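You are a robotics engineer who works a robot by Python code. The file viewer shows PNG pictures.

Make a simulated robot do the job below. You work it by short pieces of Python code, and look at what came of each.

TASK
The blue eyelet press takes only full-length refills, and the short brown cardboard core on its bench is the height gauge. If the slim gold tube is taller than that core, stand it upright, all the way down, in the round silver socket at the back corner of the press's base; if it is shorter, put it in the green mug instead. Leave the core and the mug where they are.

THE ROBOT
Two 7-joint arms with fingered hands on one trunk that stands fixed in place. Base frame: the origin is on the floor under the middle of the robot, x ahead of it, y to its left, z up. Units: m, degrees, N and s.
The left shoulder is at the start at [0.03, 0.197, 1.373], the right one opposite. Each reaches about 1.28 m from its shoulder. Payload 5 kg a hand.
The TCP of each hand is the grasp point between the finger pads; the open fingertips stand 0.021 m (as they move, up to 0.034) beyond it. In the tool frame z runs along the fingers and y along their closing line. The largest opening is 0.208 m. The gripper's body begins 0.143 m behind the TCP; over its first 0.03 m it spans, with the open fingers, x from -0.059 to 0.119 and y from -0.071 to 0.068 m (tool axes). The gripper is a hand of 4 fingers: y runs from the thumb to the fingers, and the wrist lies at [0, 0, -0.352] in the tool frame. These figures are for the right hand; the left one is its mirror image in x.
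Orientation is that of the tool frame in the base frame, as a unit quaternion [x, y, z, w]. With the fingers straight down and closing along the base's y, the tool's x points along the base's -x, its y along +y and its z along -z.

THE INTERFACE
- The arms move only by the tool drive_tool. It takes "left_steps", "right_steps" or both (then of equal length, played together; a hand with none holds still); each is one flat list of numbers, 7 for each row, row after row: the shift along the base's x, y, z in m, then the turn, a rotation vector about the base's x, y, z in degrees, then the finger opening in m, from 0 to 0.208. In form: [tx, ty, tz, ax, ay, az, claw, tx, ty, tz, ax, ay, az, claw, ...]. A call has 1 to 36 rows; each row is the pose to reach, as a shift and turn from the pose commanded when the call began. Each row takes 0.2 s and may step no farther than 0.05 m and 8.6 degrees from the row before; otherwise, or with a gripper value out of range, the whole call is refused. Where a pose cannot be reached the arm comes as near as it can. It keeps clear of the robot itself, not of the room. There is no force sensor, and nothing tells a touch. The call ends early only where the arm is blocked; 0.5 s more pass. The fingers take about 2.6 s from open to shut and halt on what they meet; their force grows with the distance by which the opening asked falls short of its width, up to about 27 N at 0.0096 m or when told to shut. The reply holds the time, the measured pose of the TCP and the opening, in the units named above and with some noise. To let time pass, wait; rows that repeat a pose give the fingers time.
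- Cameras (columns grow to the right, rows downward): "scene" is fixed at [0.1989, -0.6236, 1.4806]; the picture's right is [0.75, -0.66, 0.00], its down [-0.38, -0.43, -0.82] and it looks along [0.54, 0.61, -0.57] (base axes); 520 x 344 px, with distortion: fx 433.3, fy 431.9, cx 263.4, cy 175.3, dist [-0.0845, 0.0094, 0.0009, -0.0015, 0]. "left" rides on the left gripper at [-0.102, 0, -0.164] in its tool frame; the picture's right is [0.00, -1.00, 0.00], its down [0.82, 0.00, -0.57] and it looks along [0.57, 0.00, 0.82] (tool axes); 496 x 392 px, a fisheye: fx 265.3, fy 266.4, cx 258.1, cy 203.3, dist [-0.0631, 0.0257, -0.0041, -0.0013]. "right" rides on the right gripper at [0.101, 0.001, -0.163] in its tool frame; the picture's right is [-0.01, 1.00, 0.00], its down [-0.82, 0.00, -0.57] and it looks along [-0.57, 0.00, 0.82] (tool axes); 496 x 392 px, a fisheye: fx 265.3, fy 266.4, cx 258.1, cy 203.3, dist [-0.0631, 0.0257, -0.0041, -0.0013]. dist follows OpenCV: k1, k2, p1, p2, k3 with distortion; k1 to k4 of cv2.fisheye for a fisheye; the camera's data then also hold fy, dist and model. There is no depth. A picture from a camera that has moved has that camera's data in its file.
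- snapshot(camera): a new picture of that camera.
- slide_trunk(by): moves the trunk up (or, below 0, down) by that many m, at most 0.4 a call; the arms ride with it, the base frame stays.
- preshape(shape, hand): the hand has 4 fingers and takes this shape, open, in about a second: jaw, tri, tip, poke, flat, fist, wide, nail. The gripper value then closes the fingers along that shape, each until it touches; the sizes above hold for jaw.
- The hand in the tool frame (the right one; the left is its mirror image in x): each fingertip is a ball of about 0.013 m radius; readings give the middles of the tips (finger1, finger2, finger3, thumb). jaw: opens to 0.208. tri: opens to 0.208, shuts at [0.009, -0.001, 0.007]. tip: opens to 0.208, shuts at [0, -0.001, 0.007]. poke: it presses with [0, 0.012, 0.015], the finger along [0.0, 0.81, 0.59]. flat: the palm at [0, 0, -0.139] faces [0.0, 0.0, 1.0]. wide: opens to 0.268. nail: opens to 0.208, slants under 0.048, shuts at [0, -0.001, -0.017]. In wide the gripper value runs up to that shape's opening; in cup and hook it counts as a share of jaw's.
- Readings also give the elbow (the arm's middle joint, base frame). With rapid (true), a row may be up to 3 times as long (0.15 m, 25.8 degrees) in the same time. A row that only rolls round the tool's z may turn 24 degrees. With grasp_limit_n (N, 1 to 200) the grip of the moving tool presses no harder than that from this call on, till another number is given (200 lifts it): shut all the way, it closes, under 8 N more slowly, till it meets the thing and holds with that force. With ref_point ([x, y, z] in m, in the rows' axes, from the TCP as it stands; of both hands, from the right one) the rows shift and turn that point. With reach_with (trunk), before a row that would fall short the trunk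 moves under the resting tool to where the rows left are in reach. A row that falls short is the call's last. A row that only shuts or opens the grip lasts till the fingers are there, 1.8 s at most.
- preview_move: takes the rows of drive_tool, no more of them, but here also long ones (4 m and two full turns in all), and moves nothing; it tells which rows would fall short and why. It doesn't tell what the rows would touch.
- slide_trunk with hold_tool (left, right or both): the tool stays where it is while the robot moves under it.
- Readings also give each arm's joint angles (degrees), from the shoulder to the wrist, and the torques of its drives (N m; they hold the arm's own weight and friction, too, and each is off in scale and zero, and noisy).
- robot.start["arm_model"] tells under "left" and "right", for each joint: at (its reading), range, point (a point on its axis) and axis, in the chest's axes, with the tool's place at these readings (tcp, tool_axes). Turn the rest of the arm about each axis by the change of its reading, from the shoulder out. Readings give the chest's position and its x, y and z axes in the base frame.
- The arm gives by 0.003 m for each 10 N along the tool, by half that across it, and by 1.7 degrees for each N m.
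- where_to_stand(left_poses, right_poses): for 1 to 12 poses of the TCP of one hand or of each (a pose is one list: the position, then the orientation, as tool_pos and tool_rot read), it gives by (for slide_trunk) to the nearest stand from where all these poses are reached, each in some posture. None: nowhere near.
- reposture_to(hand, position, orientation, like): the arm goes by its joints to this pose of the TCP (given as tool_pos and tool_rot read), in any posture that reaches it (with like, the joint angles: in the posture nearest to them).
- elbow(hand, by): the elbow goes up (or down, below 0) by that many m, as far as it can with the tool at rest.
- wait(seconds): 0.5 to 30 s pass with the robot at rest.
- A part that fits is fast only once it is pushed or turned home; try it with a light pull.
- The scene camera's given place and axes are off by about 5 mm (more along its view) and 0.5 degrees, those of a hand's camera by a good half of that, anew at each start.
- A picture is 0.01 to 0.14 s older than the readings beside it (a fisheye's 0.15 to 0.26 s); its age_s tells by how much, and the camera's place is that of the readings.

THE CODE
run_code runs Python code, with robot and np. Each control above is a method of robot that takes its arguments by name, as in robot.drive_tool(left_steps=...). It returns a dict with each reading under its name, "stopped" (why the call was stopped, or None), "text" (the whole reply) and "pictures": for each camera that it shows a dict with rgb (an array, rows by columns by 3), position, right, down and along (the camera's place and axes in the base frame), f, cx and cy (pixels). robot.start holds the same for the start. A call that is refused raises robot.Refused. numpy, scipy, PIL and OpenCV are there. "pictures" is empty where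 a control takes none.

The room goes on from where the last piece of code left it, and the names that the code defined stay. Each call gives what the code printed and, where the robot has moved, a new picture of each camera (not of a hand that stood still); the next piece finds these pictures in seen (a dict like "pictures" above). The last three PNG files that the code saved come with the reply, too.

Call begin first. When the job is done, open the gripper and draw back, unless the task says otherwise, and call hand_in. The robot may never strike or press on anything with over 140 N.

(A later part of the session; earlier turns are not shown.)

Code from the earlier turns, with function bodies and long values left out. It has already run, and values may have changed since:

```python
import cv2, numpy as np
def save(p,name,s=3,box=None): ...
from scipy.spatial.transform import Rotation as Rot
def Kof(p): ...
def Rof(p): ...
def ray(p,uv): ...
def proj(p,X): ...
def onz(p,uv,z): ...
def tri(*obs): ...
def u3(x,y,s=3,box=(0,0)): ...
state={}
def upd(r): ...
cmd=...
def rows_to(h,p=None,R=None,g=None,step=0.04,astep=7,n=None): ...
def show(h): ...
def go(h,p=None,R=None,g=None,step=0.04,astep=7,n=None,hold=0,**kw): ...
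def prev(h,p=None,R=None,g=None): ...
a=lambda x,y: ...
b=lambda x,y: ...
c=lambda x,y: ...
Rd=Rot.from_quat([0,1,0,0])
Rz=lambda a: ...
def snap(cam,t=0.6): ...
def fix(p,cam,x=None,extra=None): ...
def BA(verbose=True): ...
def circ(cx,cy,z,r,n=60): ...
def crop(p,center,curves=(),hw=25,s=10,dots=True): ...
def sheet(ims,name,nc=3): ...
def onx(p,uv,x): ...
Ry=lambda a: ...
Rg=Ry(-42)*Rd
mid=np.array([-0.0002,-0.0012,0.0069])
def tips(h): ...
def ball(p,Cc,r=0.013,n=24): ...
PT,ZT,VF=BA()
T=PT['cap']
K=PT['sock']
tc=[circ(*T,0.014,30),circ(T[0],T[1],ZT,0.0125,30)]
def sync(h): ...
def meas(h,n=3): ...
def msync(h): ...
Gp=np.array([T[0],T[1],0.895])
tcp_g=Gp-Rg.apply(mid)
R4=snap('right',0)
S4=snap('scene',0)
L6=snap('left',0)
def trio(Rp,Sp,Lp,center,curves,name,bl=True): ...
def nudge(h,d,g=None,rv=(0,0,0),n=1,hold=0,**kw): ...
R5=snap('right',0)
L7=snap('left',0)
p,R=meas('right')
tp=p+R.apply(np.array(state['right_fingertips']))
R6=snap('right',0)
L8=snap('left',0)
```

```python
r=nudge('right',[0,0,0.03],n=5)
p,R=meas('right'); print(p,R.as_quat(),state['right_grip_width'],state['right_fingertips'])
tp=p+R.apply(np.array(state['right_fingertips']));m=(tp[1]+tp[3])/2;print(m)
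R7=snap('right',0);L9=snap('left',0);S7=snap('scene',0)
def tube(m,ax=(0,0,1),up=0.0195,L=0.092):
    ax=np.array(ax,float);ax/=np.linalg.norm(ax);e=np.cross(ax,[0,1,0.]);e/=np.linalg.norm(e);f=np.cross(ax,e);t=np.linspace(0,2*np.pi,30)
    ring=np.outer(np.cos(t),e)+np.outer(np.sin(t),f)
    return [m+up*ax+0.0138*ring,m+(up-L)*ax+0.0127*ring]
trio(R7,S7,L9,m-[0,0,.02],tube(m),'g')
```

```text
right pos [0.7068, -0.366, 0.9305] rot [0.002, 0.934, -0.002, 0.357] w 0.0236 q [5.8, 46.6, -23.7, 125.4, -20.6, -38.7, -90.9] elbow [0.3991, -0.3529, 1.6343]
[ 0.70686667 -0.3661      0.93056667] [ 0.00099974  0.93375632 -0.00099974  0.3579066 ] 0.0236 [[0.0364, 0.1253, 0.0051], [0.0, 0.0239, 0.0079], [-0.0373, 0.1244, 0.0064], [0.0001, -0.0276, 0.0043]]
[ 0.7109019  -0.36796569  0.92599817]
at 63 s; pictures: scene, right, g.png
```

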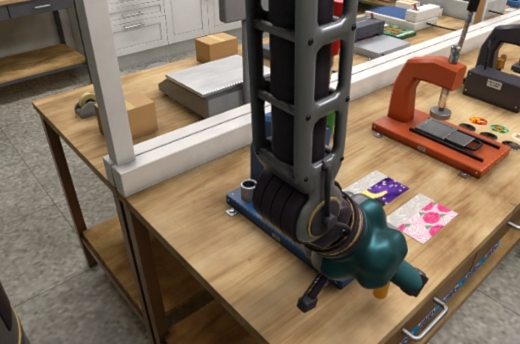

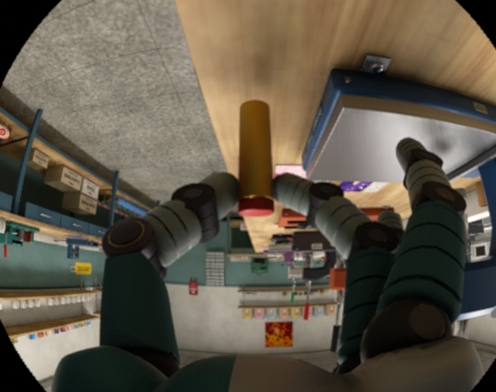

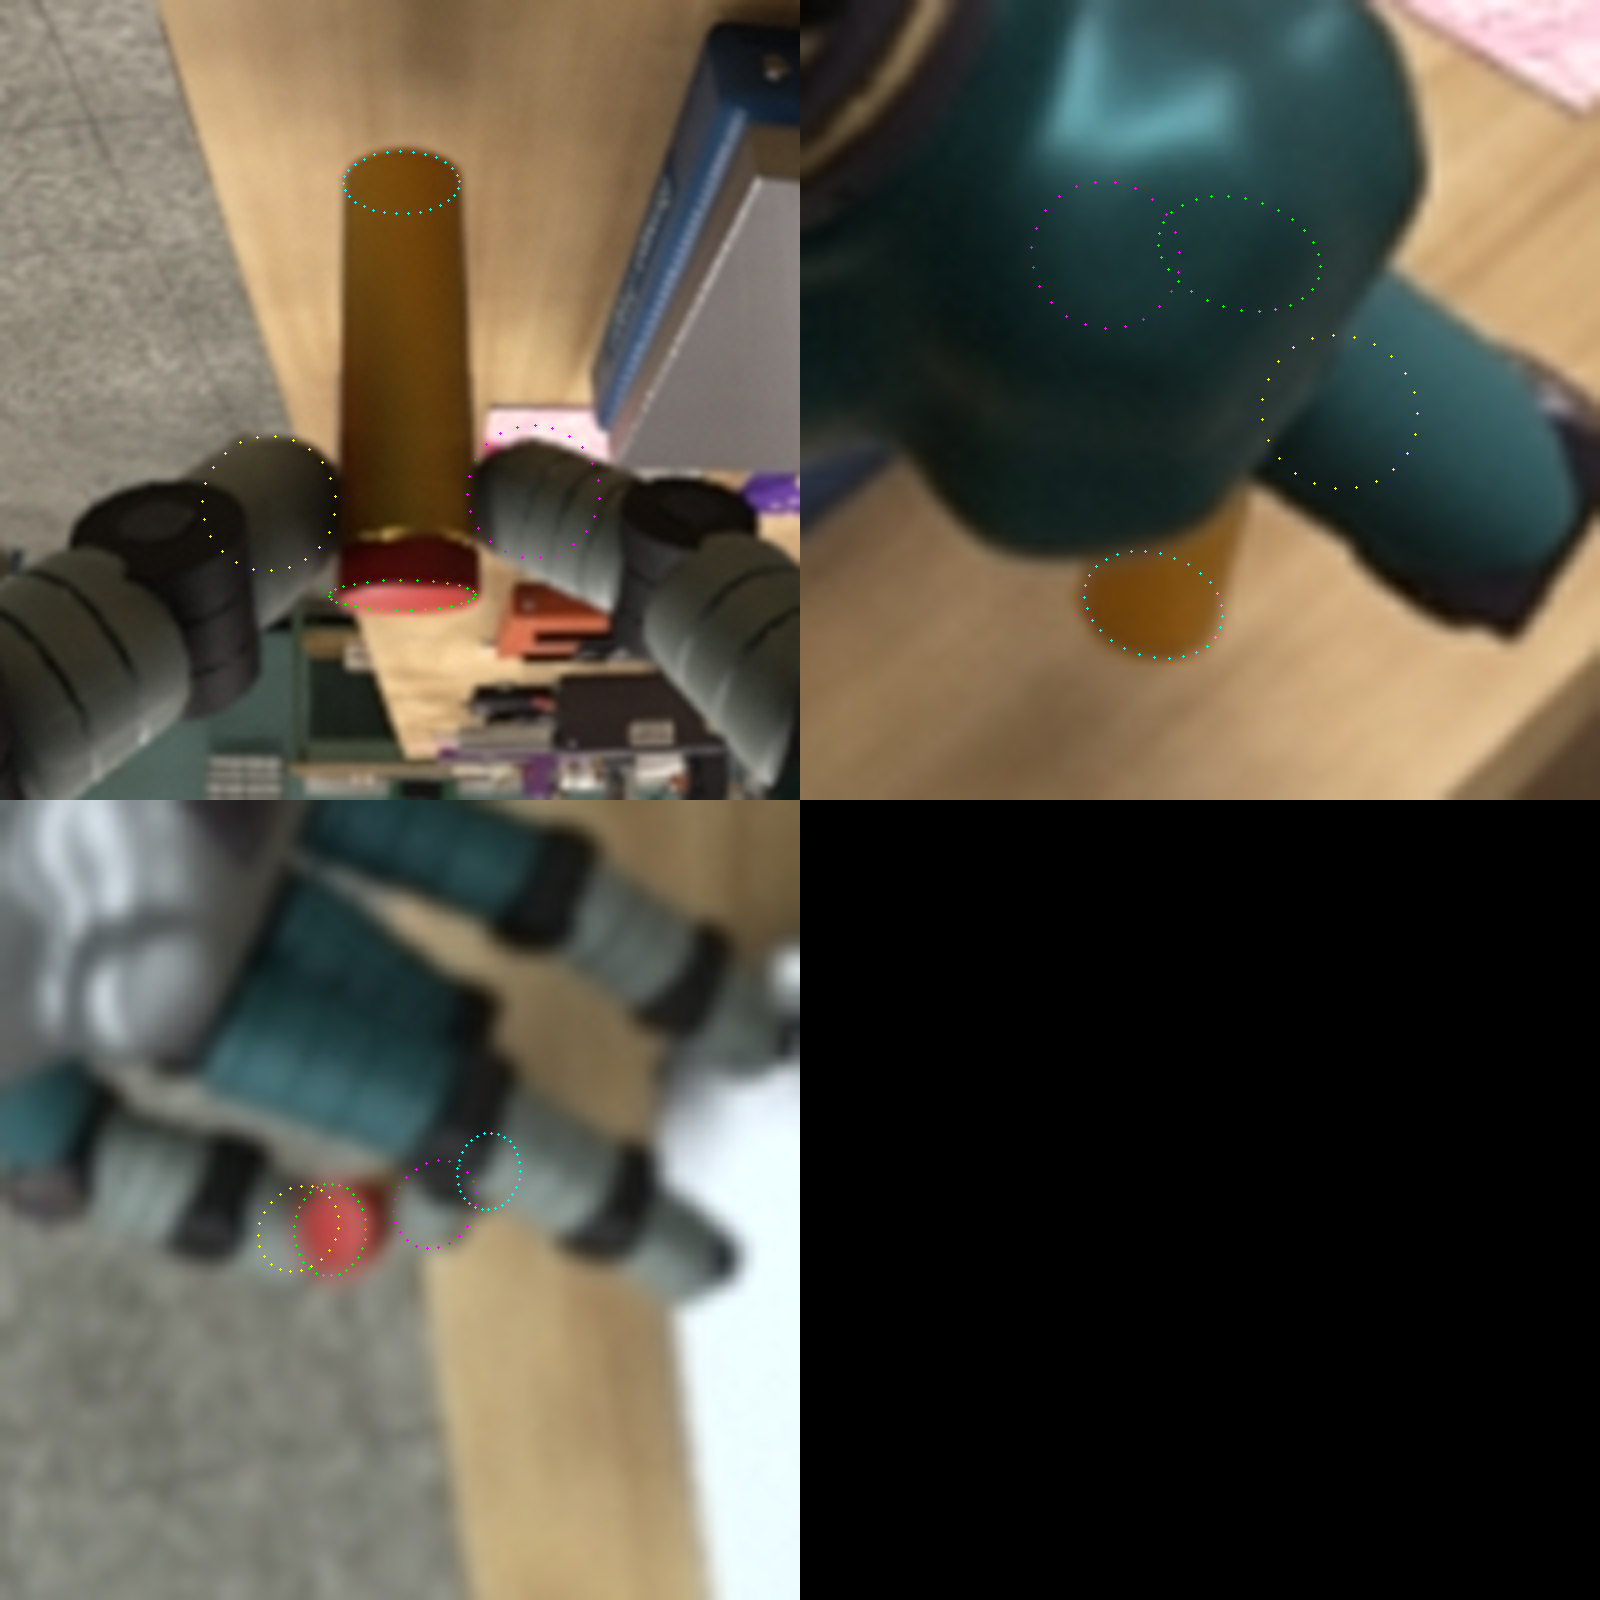

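```python
r=go('right',[0.69,-0.366,0.995],step=0.015)
r=go('right',[0.66,-0.33,1.0],step=0.015)
prev('right',[0.66,0.02,1.0])
r=go('right',[0.66,-0.15,1.0],step=0.018)
r=go('right',[0.66,0.02,1.0],step=0.018)
def look(name,extra=()):
    global tp,m,Rn,Sn,Ln,pm,Rm
    pm,Rm=meas('right',2); tp=pm+Rm.apply(np.array(state['right_fingertips']));m=(tp[1]+tp[3])/2
    print('tcp',pm.round(4),Rm.as_quat().round(4),'w',state['right_grip_width'],'mid',m.round(4),'K',K.round(4))
    Rn=snap('right',0);Ln=snap('left',0);Sn=snap('scene',0)
    kc=[circ(*K,0.015,30),circ(*K,0.02,30)]
    trio(Rn,Sn,Ln,(m+K)/2,tube(m)+kc,name,bl=False)
look('h')
```

```text
right pos [0.6901, -0.3657, 0.9946] rot [0.002, 0.934, -0.002, 0.357] w 0.0236 q [3.0, 37.7, -25.2, 130.4, -21.7, -34.6, -91.1] elbow [0.3535, -0.3505, 1.6929]
right pos [0.6591, -0.3318, 1.0005] rot [0.002, 0.934, -0.001, 0.358] w 0.0236 q [-0.6, 37.1, -25.8, 136.3, -16.3, -38.6, -94.4] elbow [0.3525, -0.331, 1.702]
every row is in reach
right fingertips at the last pose, as now bent (base frame): [[0.636, 0.144, 0.97], [0.665, 0.043, 0.993], [0.691, 0.143, 1.019], [0.663, -0.008, 0.995]]
right pos [0.6603, -0.1535, 0.9976] rot [0.002, 0.934, -0.001, 0.358] w 0.0233 q [-22.0, 45.4, -22.4, 138.5, 10.6, -42.4, -96.4] elbow [0.3763, -0.1869, 1.7054]
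right pos [0.6583, 0.0182, 0.9988] rot [0.003, 0.934, -0.002, 0.358] w 0.0233 q [-41.5, 53.5, -19.3, 131.6, 35.3, -37.9, -98.4] elbow [0.3452, -0.0371, 1.7011]
tcp [0.6573 0.0183 0.999 ] [ 0.002   0.9338 -0.001   0.3579] w 0.0233 mid [0.6613 0.0164 0.9945] K [0.7161 0.0191 0.8902]
at 72 s; pictures: scene, right, h.png
```

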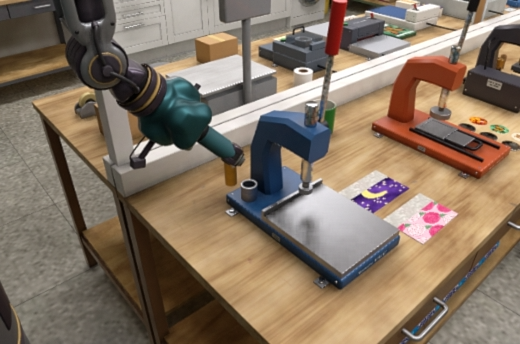

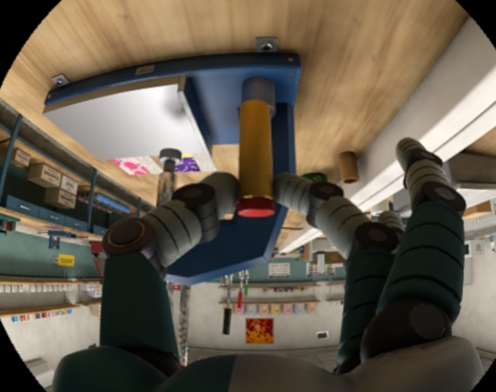

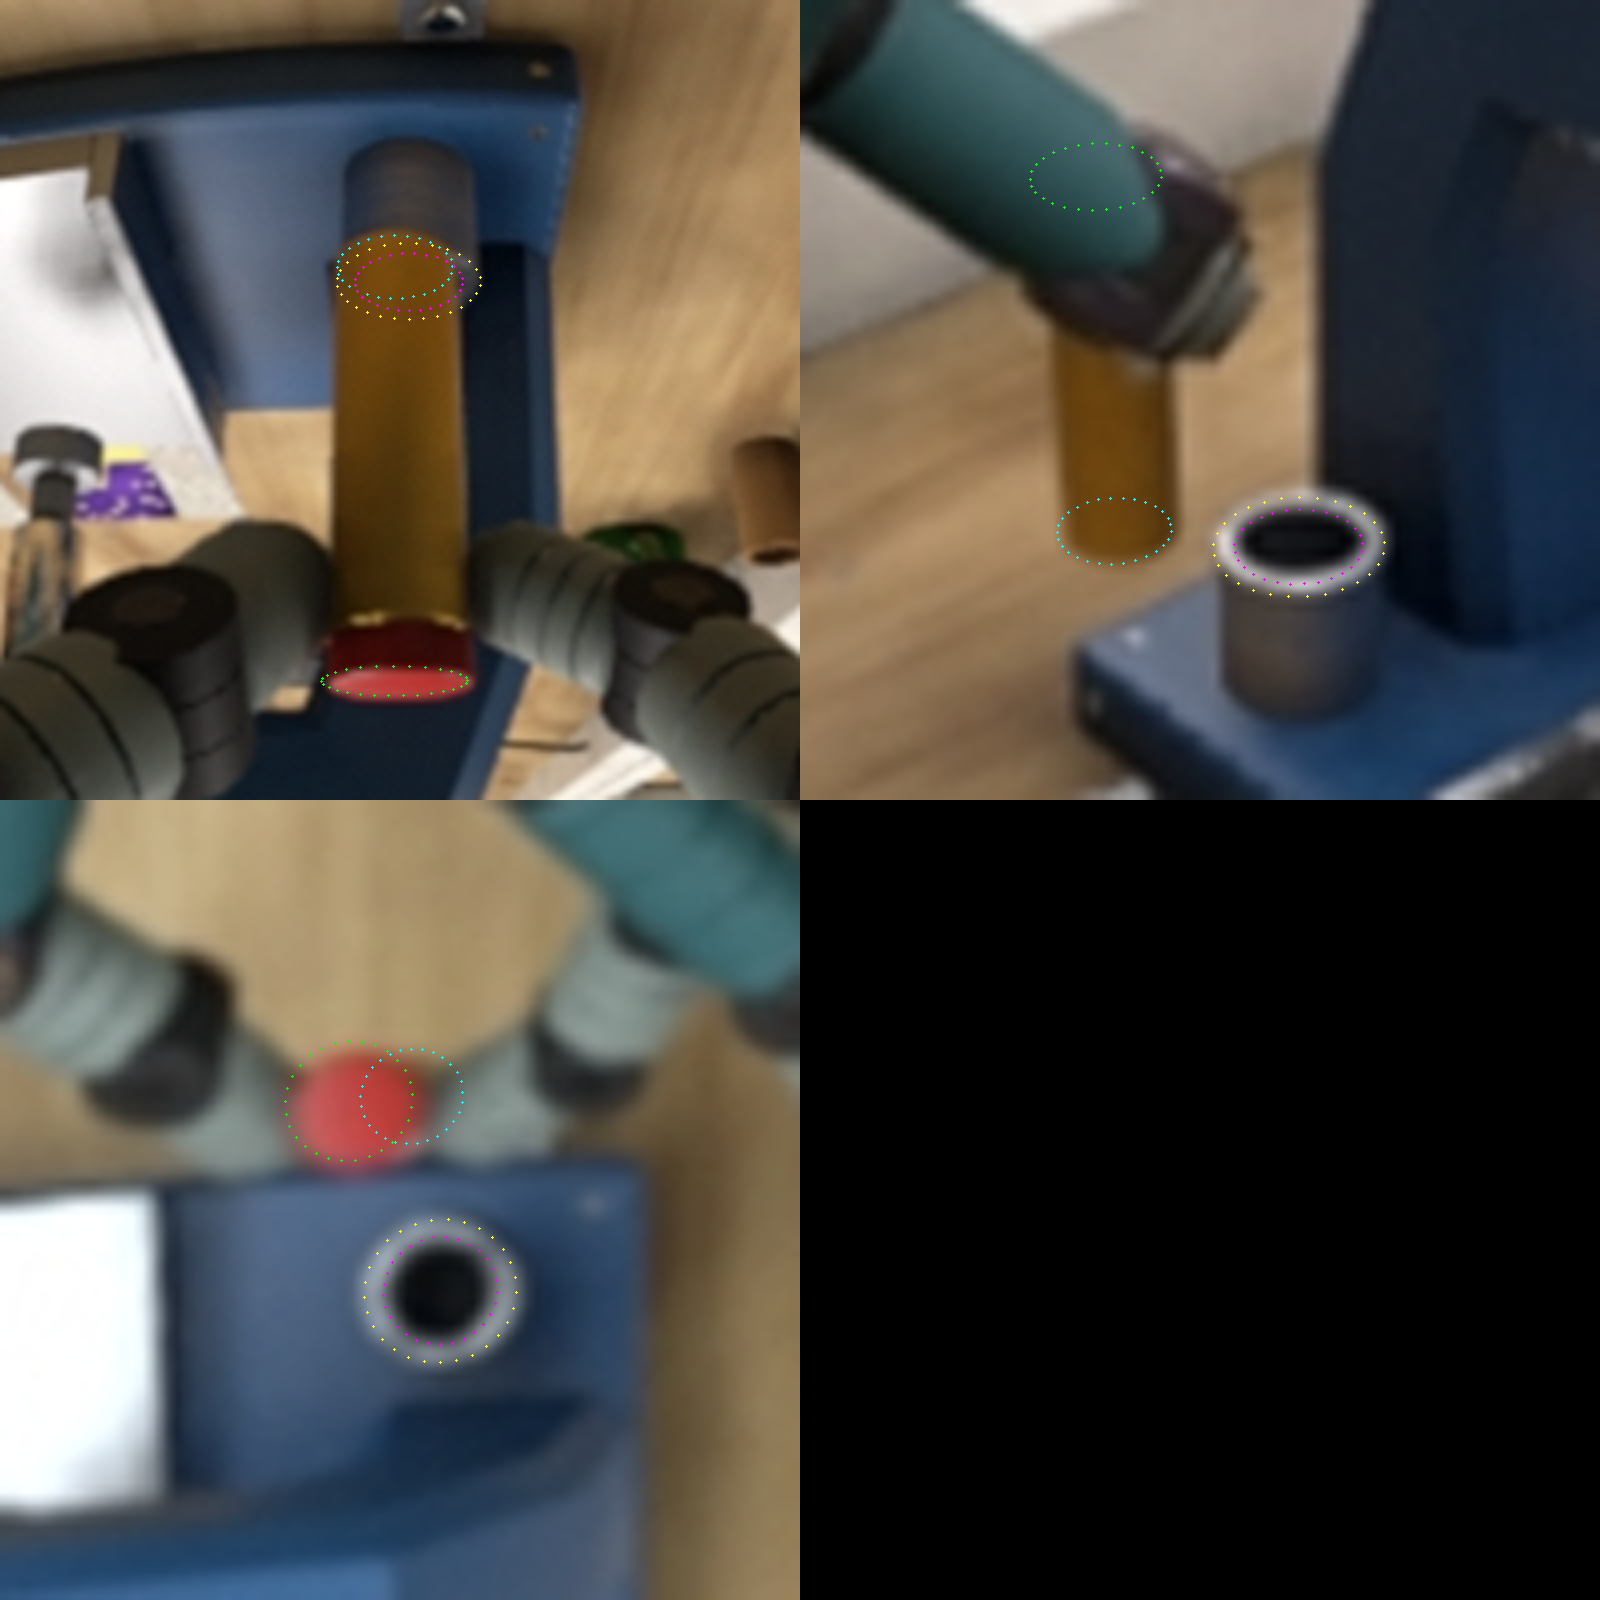

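```python
tgt=np.array([K[0]-0.0012,K[1]-0.0008,0.971])
d=tgt-m
r=nudge('right',[d[0],d[1],-0.008],n=6)
r=nudge('right',[0,0,d[2]+0.008],n=3)
def look(name,off=(0.0012,0.0008,0)):
    global tp,m,Rn,Sn,Ln,pm,Rm
    pm,Rm=meas('right',2); tp=pm+Rm.apply(np.array(state['right_fingertips']));m=(tp[1]+tp[3])/2+off
    print('tcp',pm.round(4),Rm.as_quat().round(4),'w',state['right_grip_width'],'tube',m.round(4),'K',K.round(4),'tq',state['right_joint torques'])
    Rn=snap('right',0);Ln=snap('left',0);Sn=snap('scene',0)
    kc=[circ(*K,0.015,30),circ(*K,0.02,30)]
    Rf,Sf,Lf=fix(Rn,'right'),fix(Sn,'scene'),fix(Ln,'left')
    cv=tube(m)+kc
    sheet([crop(Rf,K+[0,0,.005],cv,hw=32,s=8),crop(Sf,K+[0,0,.01],cv,hw=21,s=12),crop(Lf,K+[0,0,.04],cv,hw=21,s=12),
           crop(Rf,K+[0,0,.005],[],hw=32,s=8),crop(Sf,K+[0,0,.01],[],hw=21,s=12),crop(Rf,m-[0,0,.035],cv,hw=85,s=3)],name,3)
look('i')
```

```text
right pos [0.7131, 0.0213, 0.9913] rot [0.001, 0.934, -0.002, 0.357] w 0.0233 q [-39.2, 55.4, -20.6, 124.3, 34.9, -33.0, -101.1] elbow [0.3617, -0.0421, 1.6832]
right pos [0.7135, 0.0202, 0.9753] rot [0.001, 0.933, -0.002, 0.359] w 0.0233 q [-38.2, 57.3, -19.9, 123.8, 33.7, -34.6, -99.8] elbow [0.3722, -0.0356, 1.6701]
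tcp [0.7134 0.0202 0.9756] [ 0.001   0.9338 -0.002   0.3579] w 0.0233 tube [0.7186 0.0191 0.971 ] K [0.7161 0.0191 0.8902] tq [-15.94, -43.35, -5.63, -13.07, -0.01, -2.89, 0.41]
at 76 s; pictures: scene, right, i.png
```

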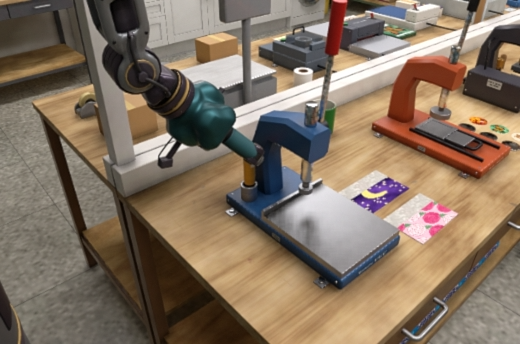

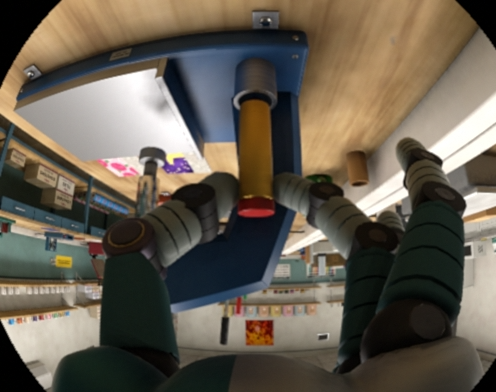

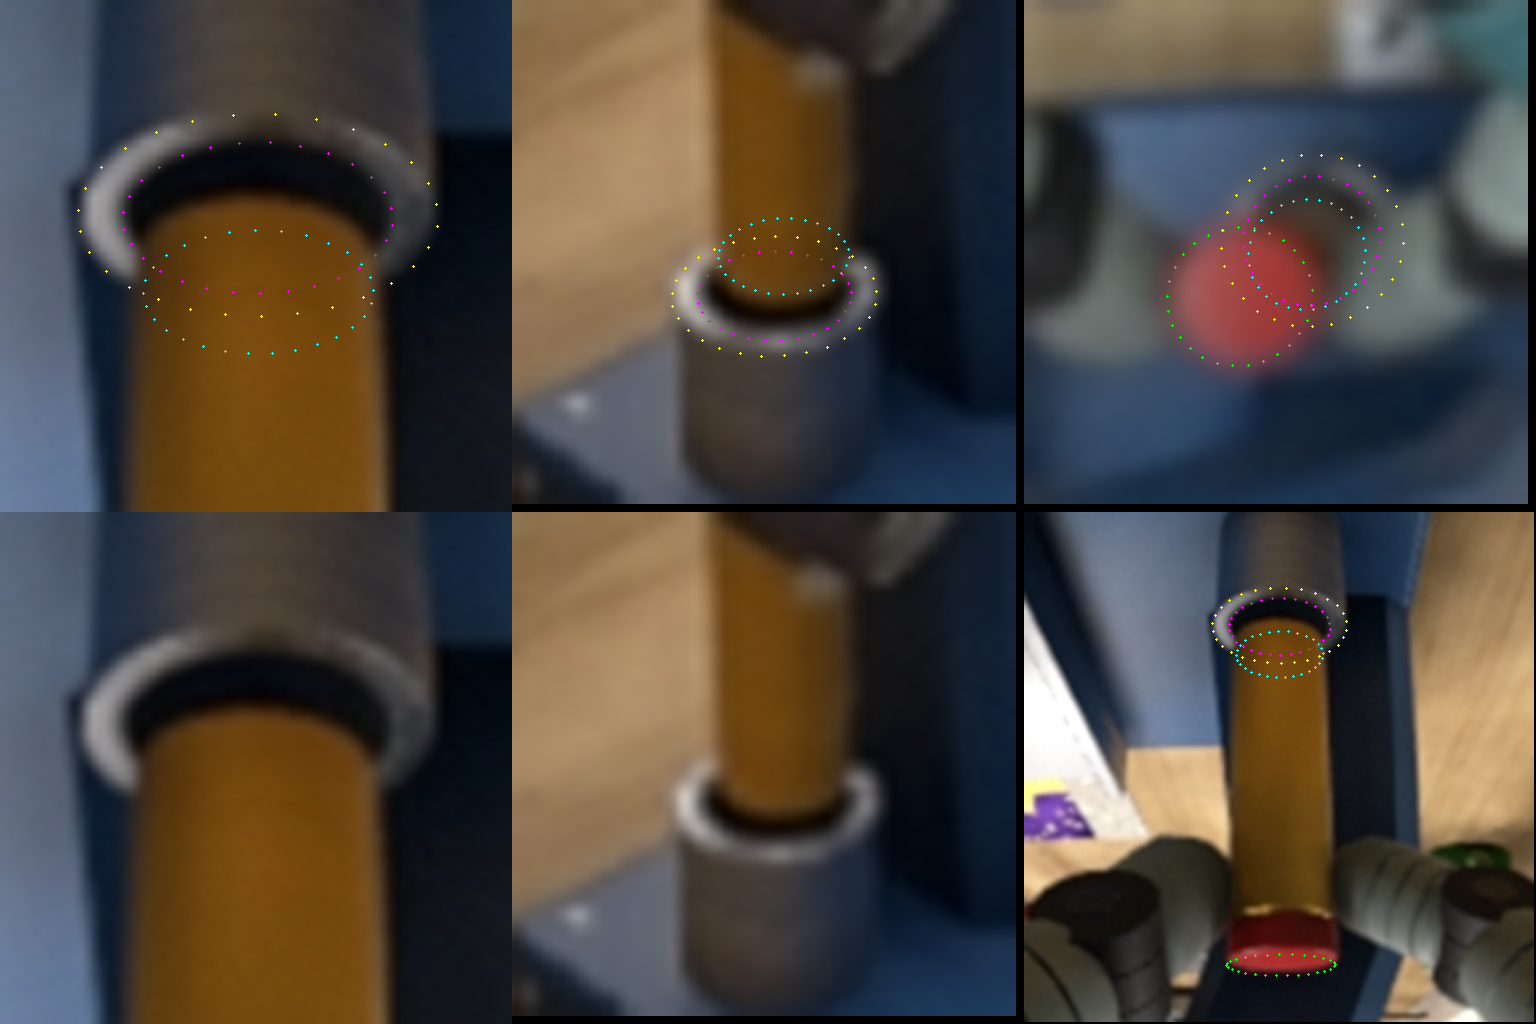

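```python
ims=[crop(x,(256,158),[],hw=70,s=5) for x in (R7,Rn)]
sheet(ims,'j',2)
for x in (R6,R7,Rn):
    col=x['rgb'][:,253:258].astype(float).mean(1)
    print([ (i,int(col[i,0]),int(col[i,2])) for i in range(96,106)])
    print([ (i,int(col[i,0]),int(col[i,1])) for i in range(206,220)])
    print(x['position'],x['along'])
print(pm+Rm.apply([0.101,0.001,-0.163]))
```

```text
[(96, 79, 37), (97, 75, 36), (98, 73, 34), (99, 65, 24), (100, 55, 9), (101, 55, 3), (102, 60, 3), (103, 63, 3), (104, 65, 3), (105, 67, 3)]
[(206, 61, 9), (207, 68, 12), (208, 96, 31), (209, 144, 64), (210, 188, 93), (211, 203, 97), (212, 204, 93), (213, 203, 91), (214, 201, 91), (215, 196, 97), (216, 195, 118), (217, 194, 139), (218, 188, 147), (219, 187, 151)]
[ 0.5204 -0.3676  0.9549] [ 0.9722 -0.002  -0.234 ]
[(96, 173, 103), (97, 177, 106), (98, 177, 104), (99, 161, 83), (100, 129, 43), (101, 111, 16), (102, 112, 11), (103, 114, 11), (104, 113, 10), (105, 114, 11)]
[(206, 68, 11), (207, 75, 13), (208, 104, 33), (209, 155, 68), (210, 203, 100), (211, 219, 106), (212, 220, 102), (213, 218, 99), (214, 215, 99), (215, 212, 109), (216, 222, 144), (217, 237, 183), (218, 233, 194), (219, 232, 197)]
[ 0.5219 -0.3653  0.9845] [ 0.9731 -0.0066 -0.2305]
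[(96, 5, 14), (97, 6, 8), (98, 17, 3), (99, 49, 10), (100, 84, 17), (101, 102, 16), (102, 106, 11), (103, 107, 10), (104, 107, 10), (105, 109, 10)]
[(206, 69, 11), (207, 75, 12), (208, 97, 21), (209, 131, 37), (210, 159, 48), (211, 171, 48), (212, 174, 47), (213, 175, 47), (214, 174, 49), (215, 165, 52), (216, 125, 40), (217, 66, 17), (218, 24, 6), (219, 12, 9)]
[0.5282 0.0213 1.0272] [ 0.9732 -0.0083 -0.2298]
[0.52933162 0.0219193  1.02932803]
at 76 s; pictures: j.png
```

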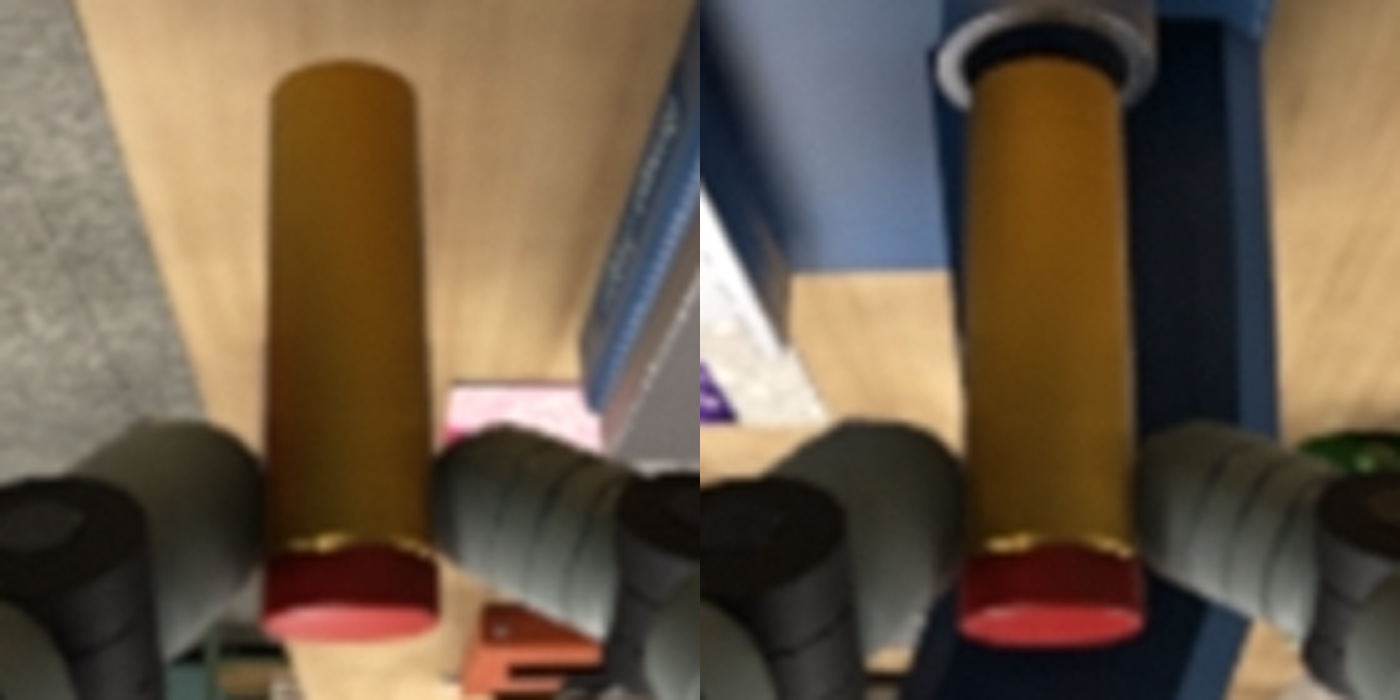

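```python
for i in range(3):
    r=robot.wait(seconds=0.5); print(r['right_tool_pos'],r['chest position'])
r=nudge('right',[-0.0014,0,0],hold=1)
r=nudge('right',[0,0,-0.012],n=6)
look('k')
def slip(x):
    col=x['rgb'][:,253:258].astype(float).mean(1)[190:240,0]; i=np.argmax(np.diff(col)); return 190+i+.5
print(slip(R7),slip(Rn))
```

```text
[0.7134, 0.0202, 0.9757] [0.0064, 0.0004, 1.3711]
[0.7134, 0.0202, 0.9756] [0.0064, 0.0004, 1.3711]
[0.7134, 0.0202, 0.9756] [0.0064, 0.0004, 1.3711]
right pos [0.7115, 0.0209, 0.976] rot [0.001, 0.934, -0.002, 0.358] w 0.0233 q [-38.2, 57.1, -19.9, 123.9, 33.7, -34.6, -99.8] elbow [0.3691, -0.0419, 1.6698]
right pos [0.713, 0.0211, 0.9638] rot [0.001, 0.934, -0.002, 0.358] w 0.0233 q [-37.5, 58.6, -19.5, 123.3, 33.0, -35.4, -98.9] elbow [0.3813, -0.036, 1.6605]
tcp [0.7129 0.0212 0.964 ] [ 0.001   0.9338 -0.002   0.3579] w 0.0233 tube [0.7181 0.0201 0.9594] K [0.7161 0.0191 0.8902] tq [-15.94, -43.0, -6.09, -12.5, -0.01, -2.88, 0.38]
208.5 208.5
at 81 s; pictures: scene, right, k.png
```

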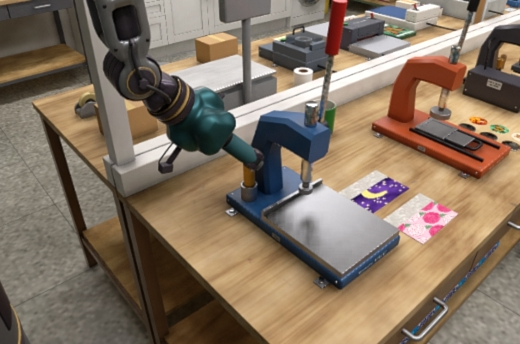

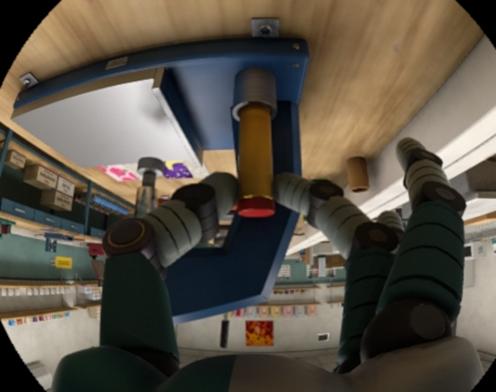

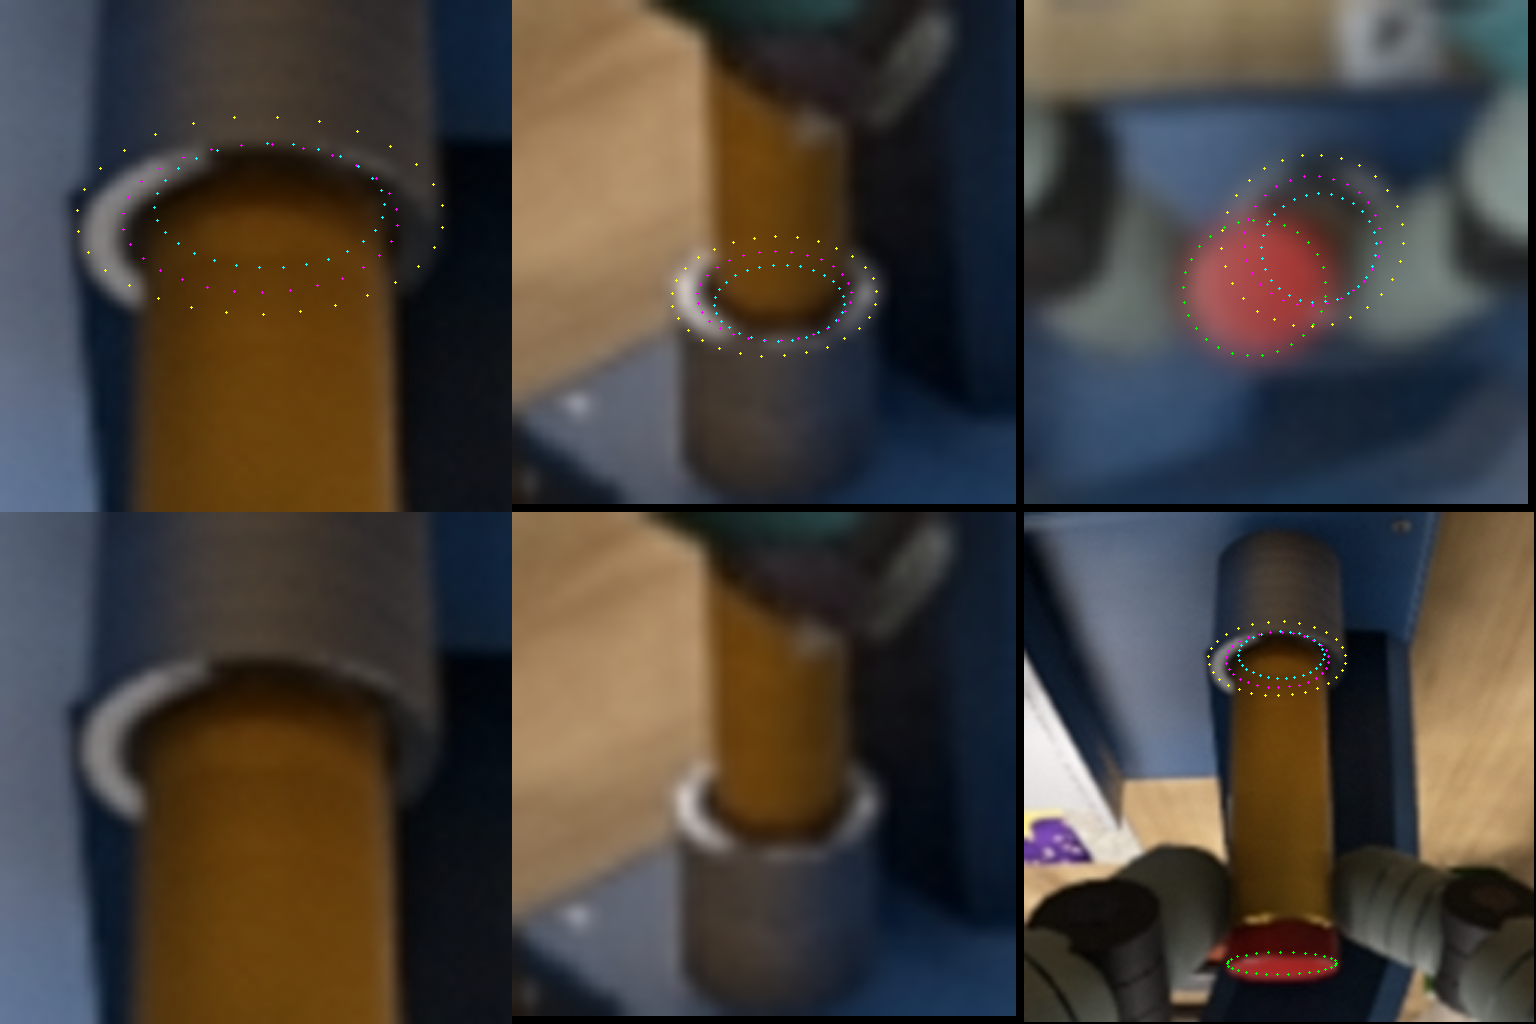

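```python
def slip(x):
    col=x['rgb'][:,252:260].astype(float).mean(1)[190:240,0]; d=np.diff(col); i=int(np.argmax(d[:32])); w=np.clip(d[i-2:i+3],0,None); return round(190+.5+float((np.arange(i-2,i+3)*w).sum()/w.sum()),2)
s0=slip(Rn);print(s0)
r=nudge('right',[-0.0006,-0.0006,-0.012],n=5); x=snap('right'); print(slip(x),state['right_joint torques'])
if abs(slip(x)-s0)<0.8:
    r=nudge('right',[0,0,-0.012],n=5); x=snap('right'); print(slip(x),state['right_joint torques'])
    for i in range(6):
        if abs(slip(x)-s0)>0.8: break
        r=nudge('right',[0,0,-0.003],n=2); x=snap('right'); print(slip(x),state['right_joint torques'])
look('l')
```

```text
208.65
right pos [0.7117, 0.0208, 0.9516] rot [0.001, 0.934, -0.002, 0.358] w 0.0233 q [-36.7, 60.0, -19.0, 122.9, 32.1, -36.4, -98.1] elbow [0.3883, -0.0328, 1.6482]
208.65 [-15.97, -43.62, -6.13, -11.66, 0.03, -2.8, 0.28]
right pos [0.7109, 0.0193, 0.9387] rot [0.001, 0.934, -0.002, 0.358] w 0.0233 q [-35.3, 61.2, -17.9, 122.5, 31.9, -37.7, -98.2] elbow [0.3975, -0.0357, 1.6374]
208.66 [-16.09, -45.12, -5.77, -12.18, 0.01, -3.14, 0.46]
right pos [0.7118, 0.021, 0.937] rot [0.001, 0.934, -0.002, 0.358] w 0.0233 q [-35.2, 61.5, -17.9, 122.3, 31.8, -37.8, -98.1] elbow [0.3953, -0.0321, 1.6345]
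208.61 [-16.5, -44.12, -5.76, -12.38, 0.08, -3.05, 0.49]
right pos [0.7119, 0.0207, 0.9336] rot [0.001, 0.934, -0.002, 0.358] w 0.0233 q [-35.0, 61.9, -17.8, 122.1, 31.6, -38.0, -97.9] elbow [0.4002, -0.034, 1.6343]
208.59 [-16.17, -44.91, -5.88, -11.26, -0.13, -2.82, 0.47]
right pos [0.7118, 0.0197, 0.9299] rot [0.001, 0.934, -0.002, 0.358] w 0.0235 q [-34.9, 62.3, -17.7, 121.9, 31.5, -38.2, -97.8] elbow [0.3991, -0.0309, 1.6306]
208.84 [-15.85, -44.07, -5.43, -11.58, -0.11, -2.38, 0.57]
right pos [0.7116, 0.0191, 0.9281] rot [0.001, 0.934, -0.002, 0.358] w 0.0239 q [-34.8, 62.6, -17.7, 121.7, 31.4, -38.4, -97.6] elbow [0.4026, -0.0289, 1.6287]
212.88 [-15.53, -42.96, -4.84, -11.82, -0.14, -2.36, 0.44]
tcp [0.7117 0.0192 0.9278] [ 0.001   0.9338 -0.002   0.3579] w 0.0232 tube [0.7169 0.0182 0.9235] K [0.7161 0.0191 0.8902] tq [-15.56, -43.73, -5.34, -11.12, -0.05, -2.62, 0.49]
at 91 s; pictures: scene, right, l.png
```

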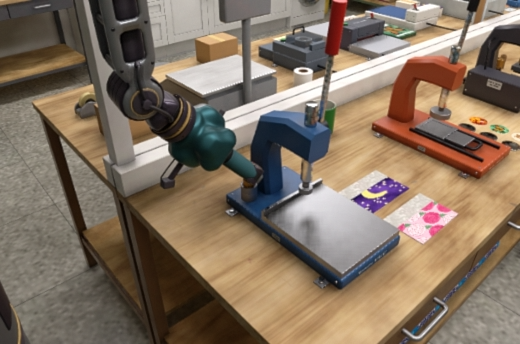

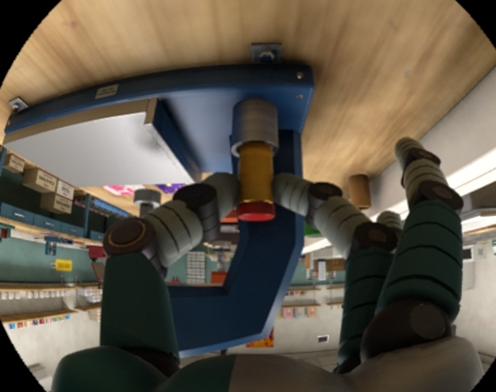

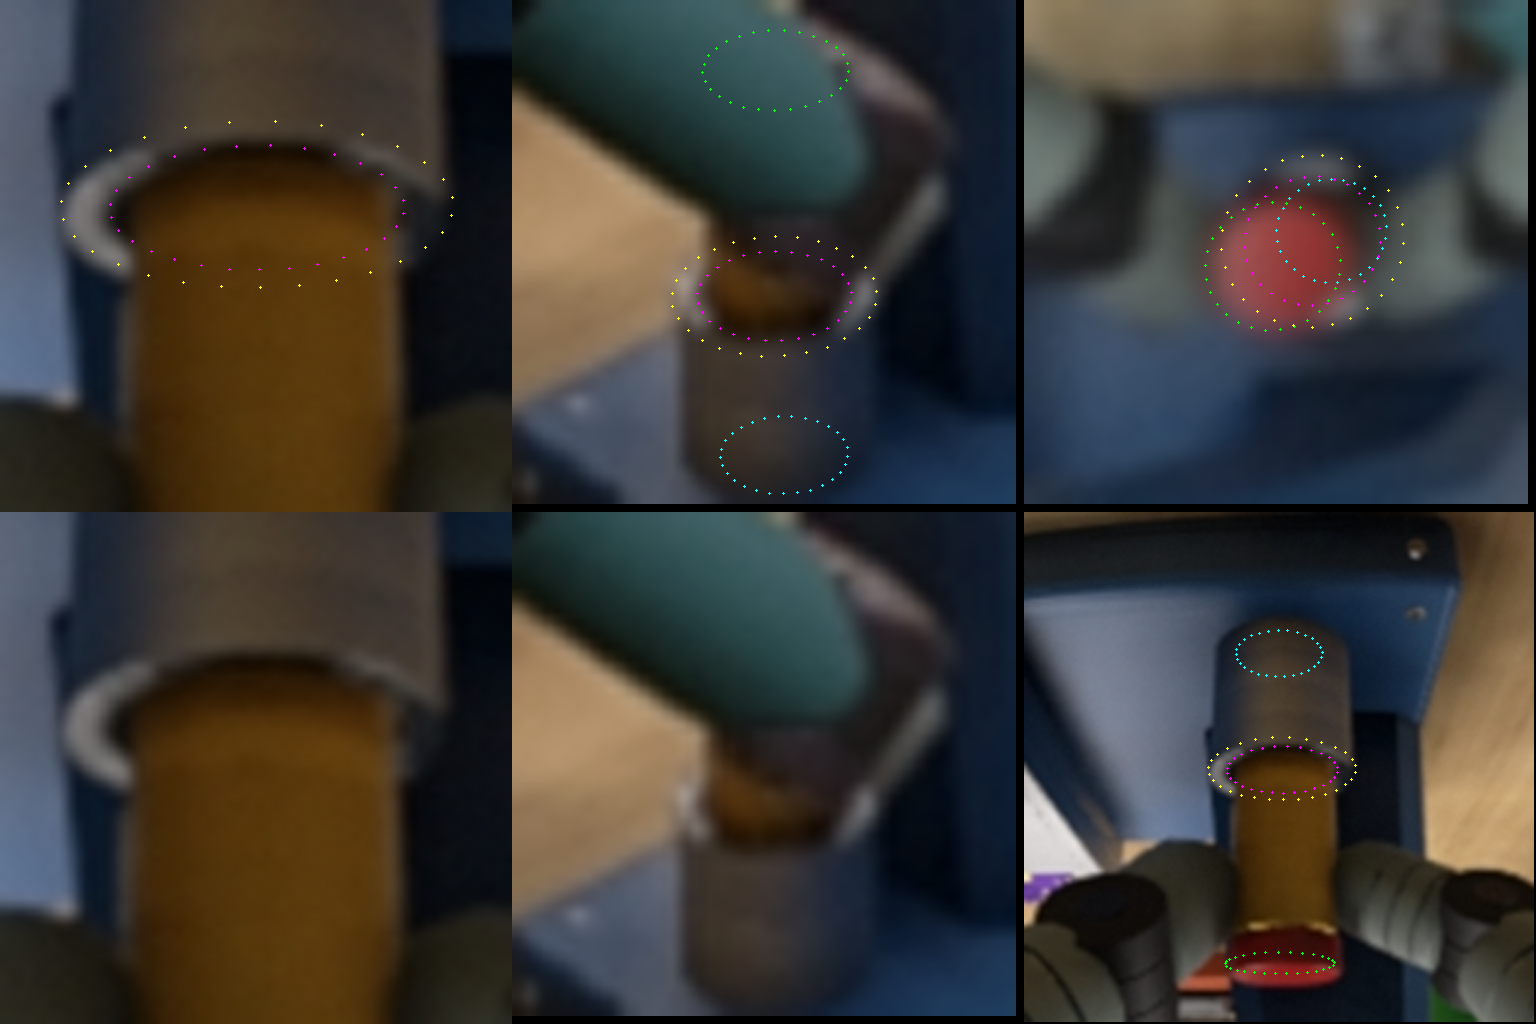

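```python
r=go('right',g=0.035,hold=2)
r=go('right',g=0.065,hold=2); print(r['right_fingertips'])
r=nudge('right',[-0.05,0,0.02],n=5)
r=nudge('right',[-0.03,0,0.04],n=3)
Re=snap('right');Se=snap('scene',0);Le=snap('left',0)
seat=[circ(K[0],K[1],0.852+0.0922,0.0138,30),circ(*K,0.02,30)]
sheet([crop(fix(Re,'right'),K+[0,0,.01],seat,hw=60,s=5),crop(fix(Se,'scene'),K+[0,0,.01],seat,hw=30,s=10),crop(fix(Le,'left'),K+[0,0,.03],seat,hw=25,s=12)],'m',3)
```

```text
right pos [0.7118, 0.0192, 0.9276] rot [0.001, 0.934, -0.001, 0.358] w 0.0352 q [-34.7, 62.6, -17.6, 121.7, 31.3, -38.4, -97.6] elbow [0.4021, -0.0327, 1.6288]
right pos [0.7118, 0.0192, 0.9276] rot [0.001, 0.934, -0.002, 0.358] w 0.0635 q [-34.8, 62.6, -17.7, 121.7, 31.3, -38.4, -97.6] elbow [0.402, -0.0309, 1.6307]
[[0.0368, 0.1637, -0.0202], [-0.0002, 0.0453, 0.0093], [-0.037, 0.1636, -0.0199], [-0.0003, -0.0476, 0.0062]]
right pos [0.6615, 0.0214, 0.9454] rot [0.001, 0.934, -0.001, 0.358] w 0.0636 q [-37.7, 60.0, -16.9, 129.0, 32.2, -42.2, -95.3] elbow [0.3827, -0.0278, 1.653]
right pos [0.6317, 0.0203, 0.9867] rot [0.002, 0.934, -0.001, 0.358] w 0.0636 q [-40.8, 54.3, -16.8, 134.2, 35.2, -41.8, -97.0] elbow [0.3519, -0.0364, 1.6922]
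at 97 s; pictures: scene, right, m.png
```

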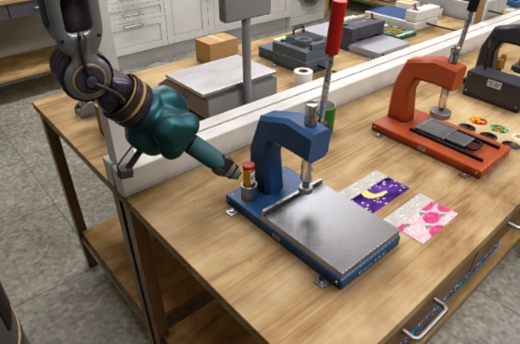

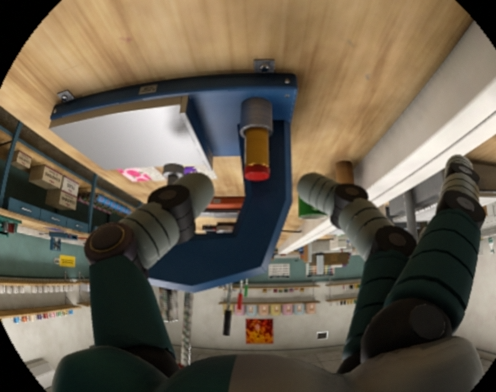

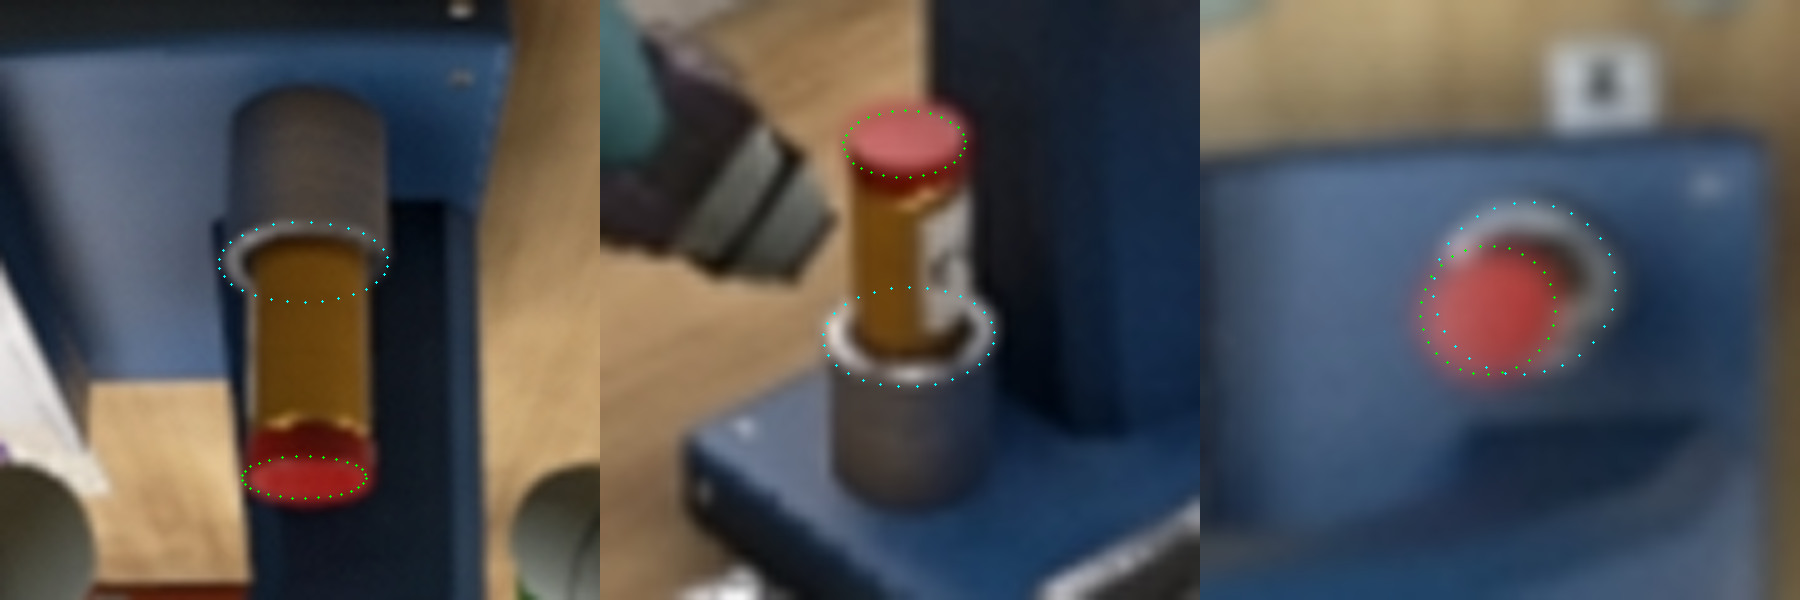

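```python
r=go('right',[0.64,-0.02,1.07],step=0.025)
r=go('right',[0.66,-0.40,1.10],Ry(-30)*Rd,step=0.03)
r=go('right',g=0.208,hold=2)
robot.wait(seconds=2)
Se=snap('scene',0);Le=snap('left',0)
Lf=fix(Le,'left');C=PT['core'];M=PT['mug']
sheet([crop(fix(Se,'scene'),K+[0,0,.01],seat,hw=30,s=10),crop(Lf,(C+M)/2,[circ(*C,0.02,30),circ(*M,0.04,30)],hw=50,s=6)],'n',2)
save(Se,'o',3)
```

```text
right pos [0.6415, -0.0215, 1.0698] rot [0.001, 0.934, 0.001, 0.356] w 0.0636 q [-42.6, 41.8, -22.0, 137.9, 35.9, -34.1, -104.2] elbow [0.2971, -0.0996, 1.7572]
right pos [0.6603, -0.401, 1.0965] rot [0.003, 0.966, 0.0, 0.259] w 0.0637 q [6.4, 19.6, -17.4, 126.4, -7.2, -0.7, -109.0] elbow [0.2279, -0.3745, 1.7719]
right pos [0.6597, -0.4021, 1.0965] rot [0.003, 0.966, 0.0, 0.259] w 0.2076 q [6.1, 19.7, -17.6, 126.4, -7.1, -0.8, -108.9] elbow [0.2271, -0.3786, 1.772]
at 106 s; pictures: scene, right, n.png, o.png
```

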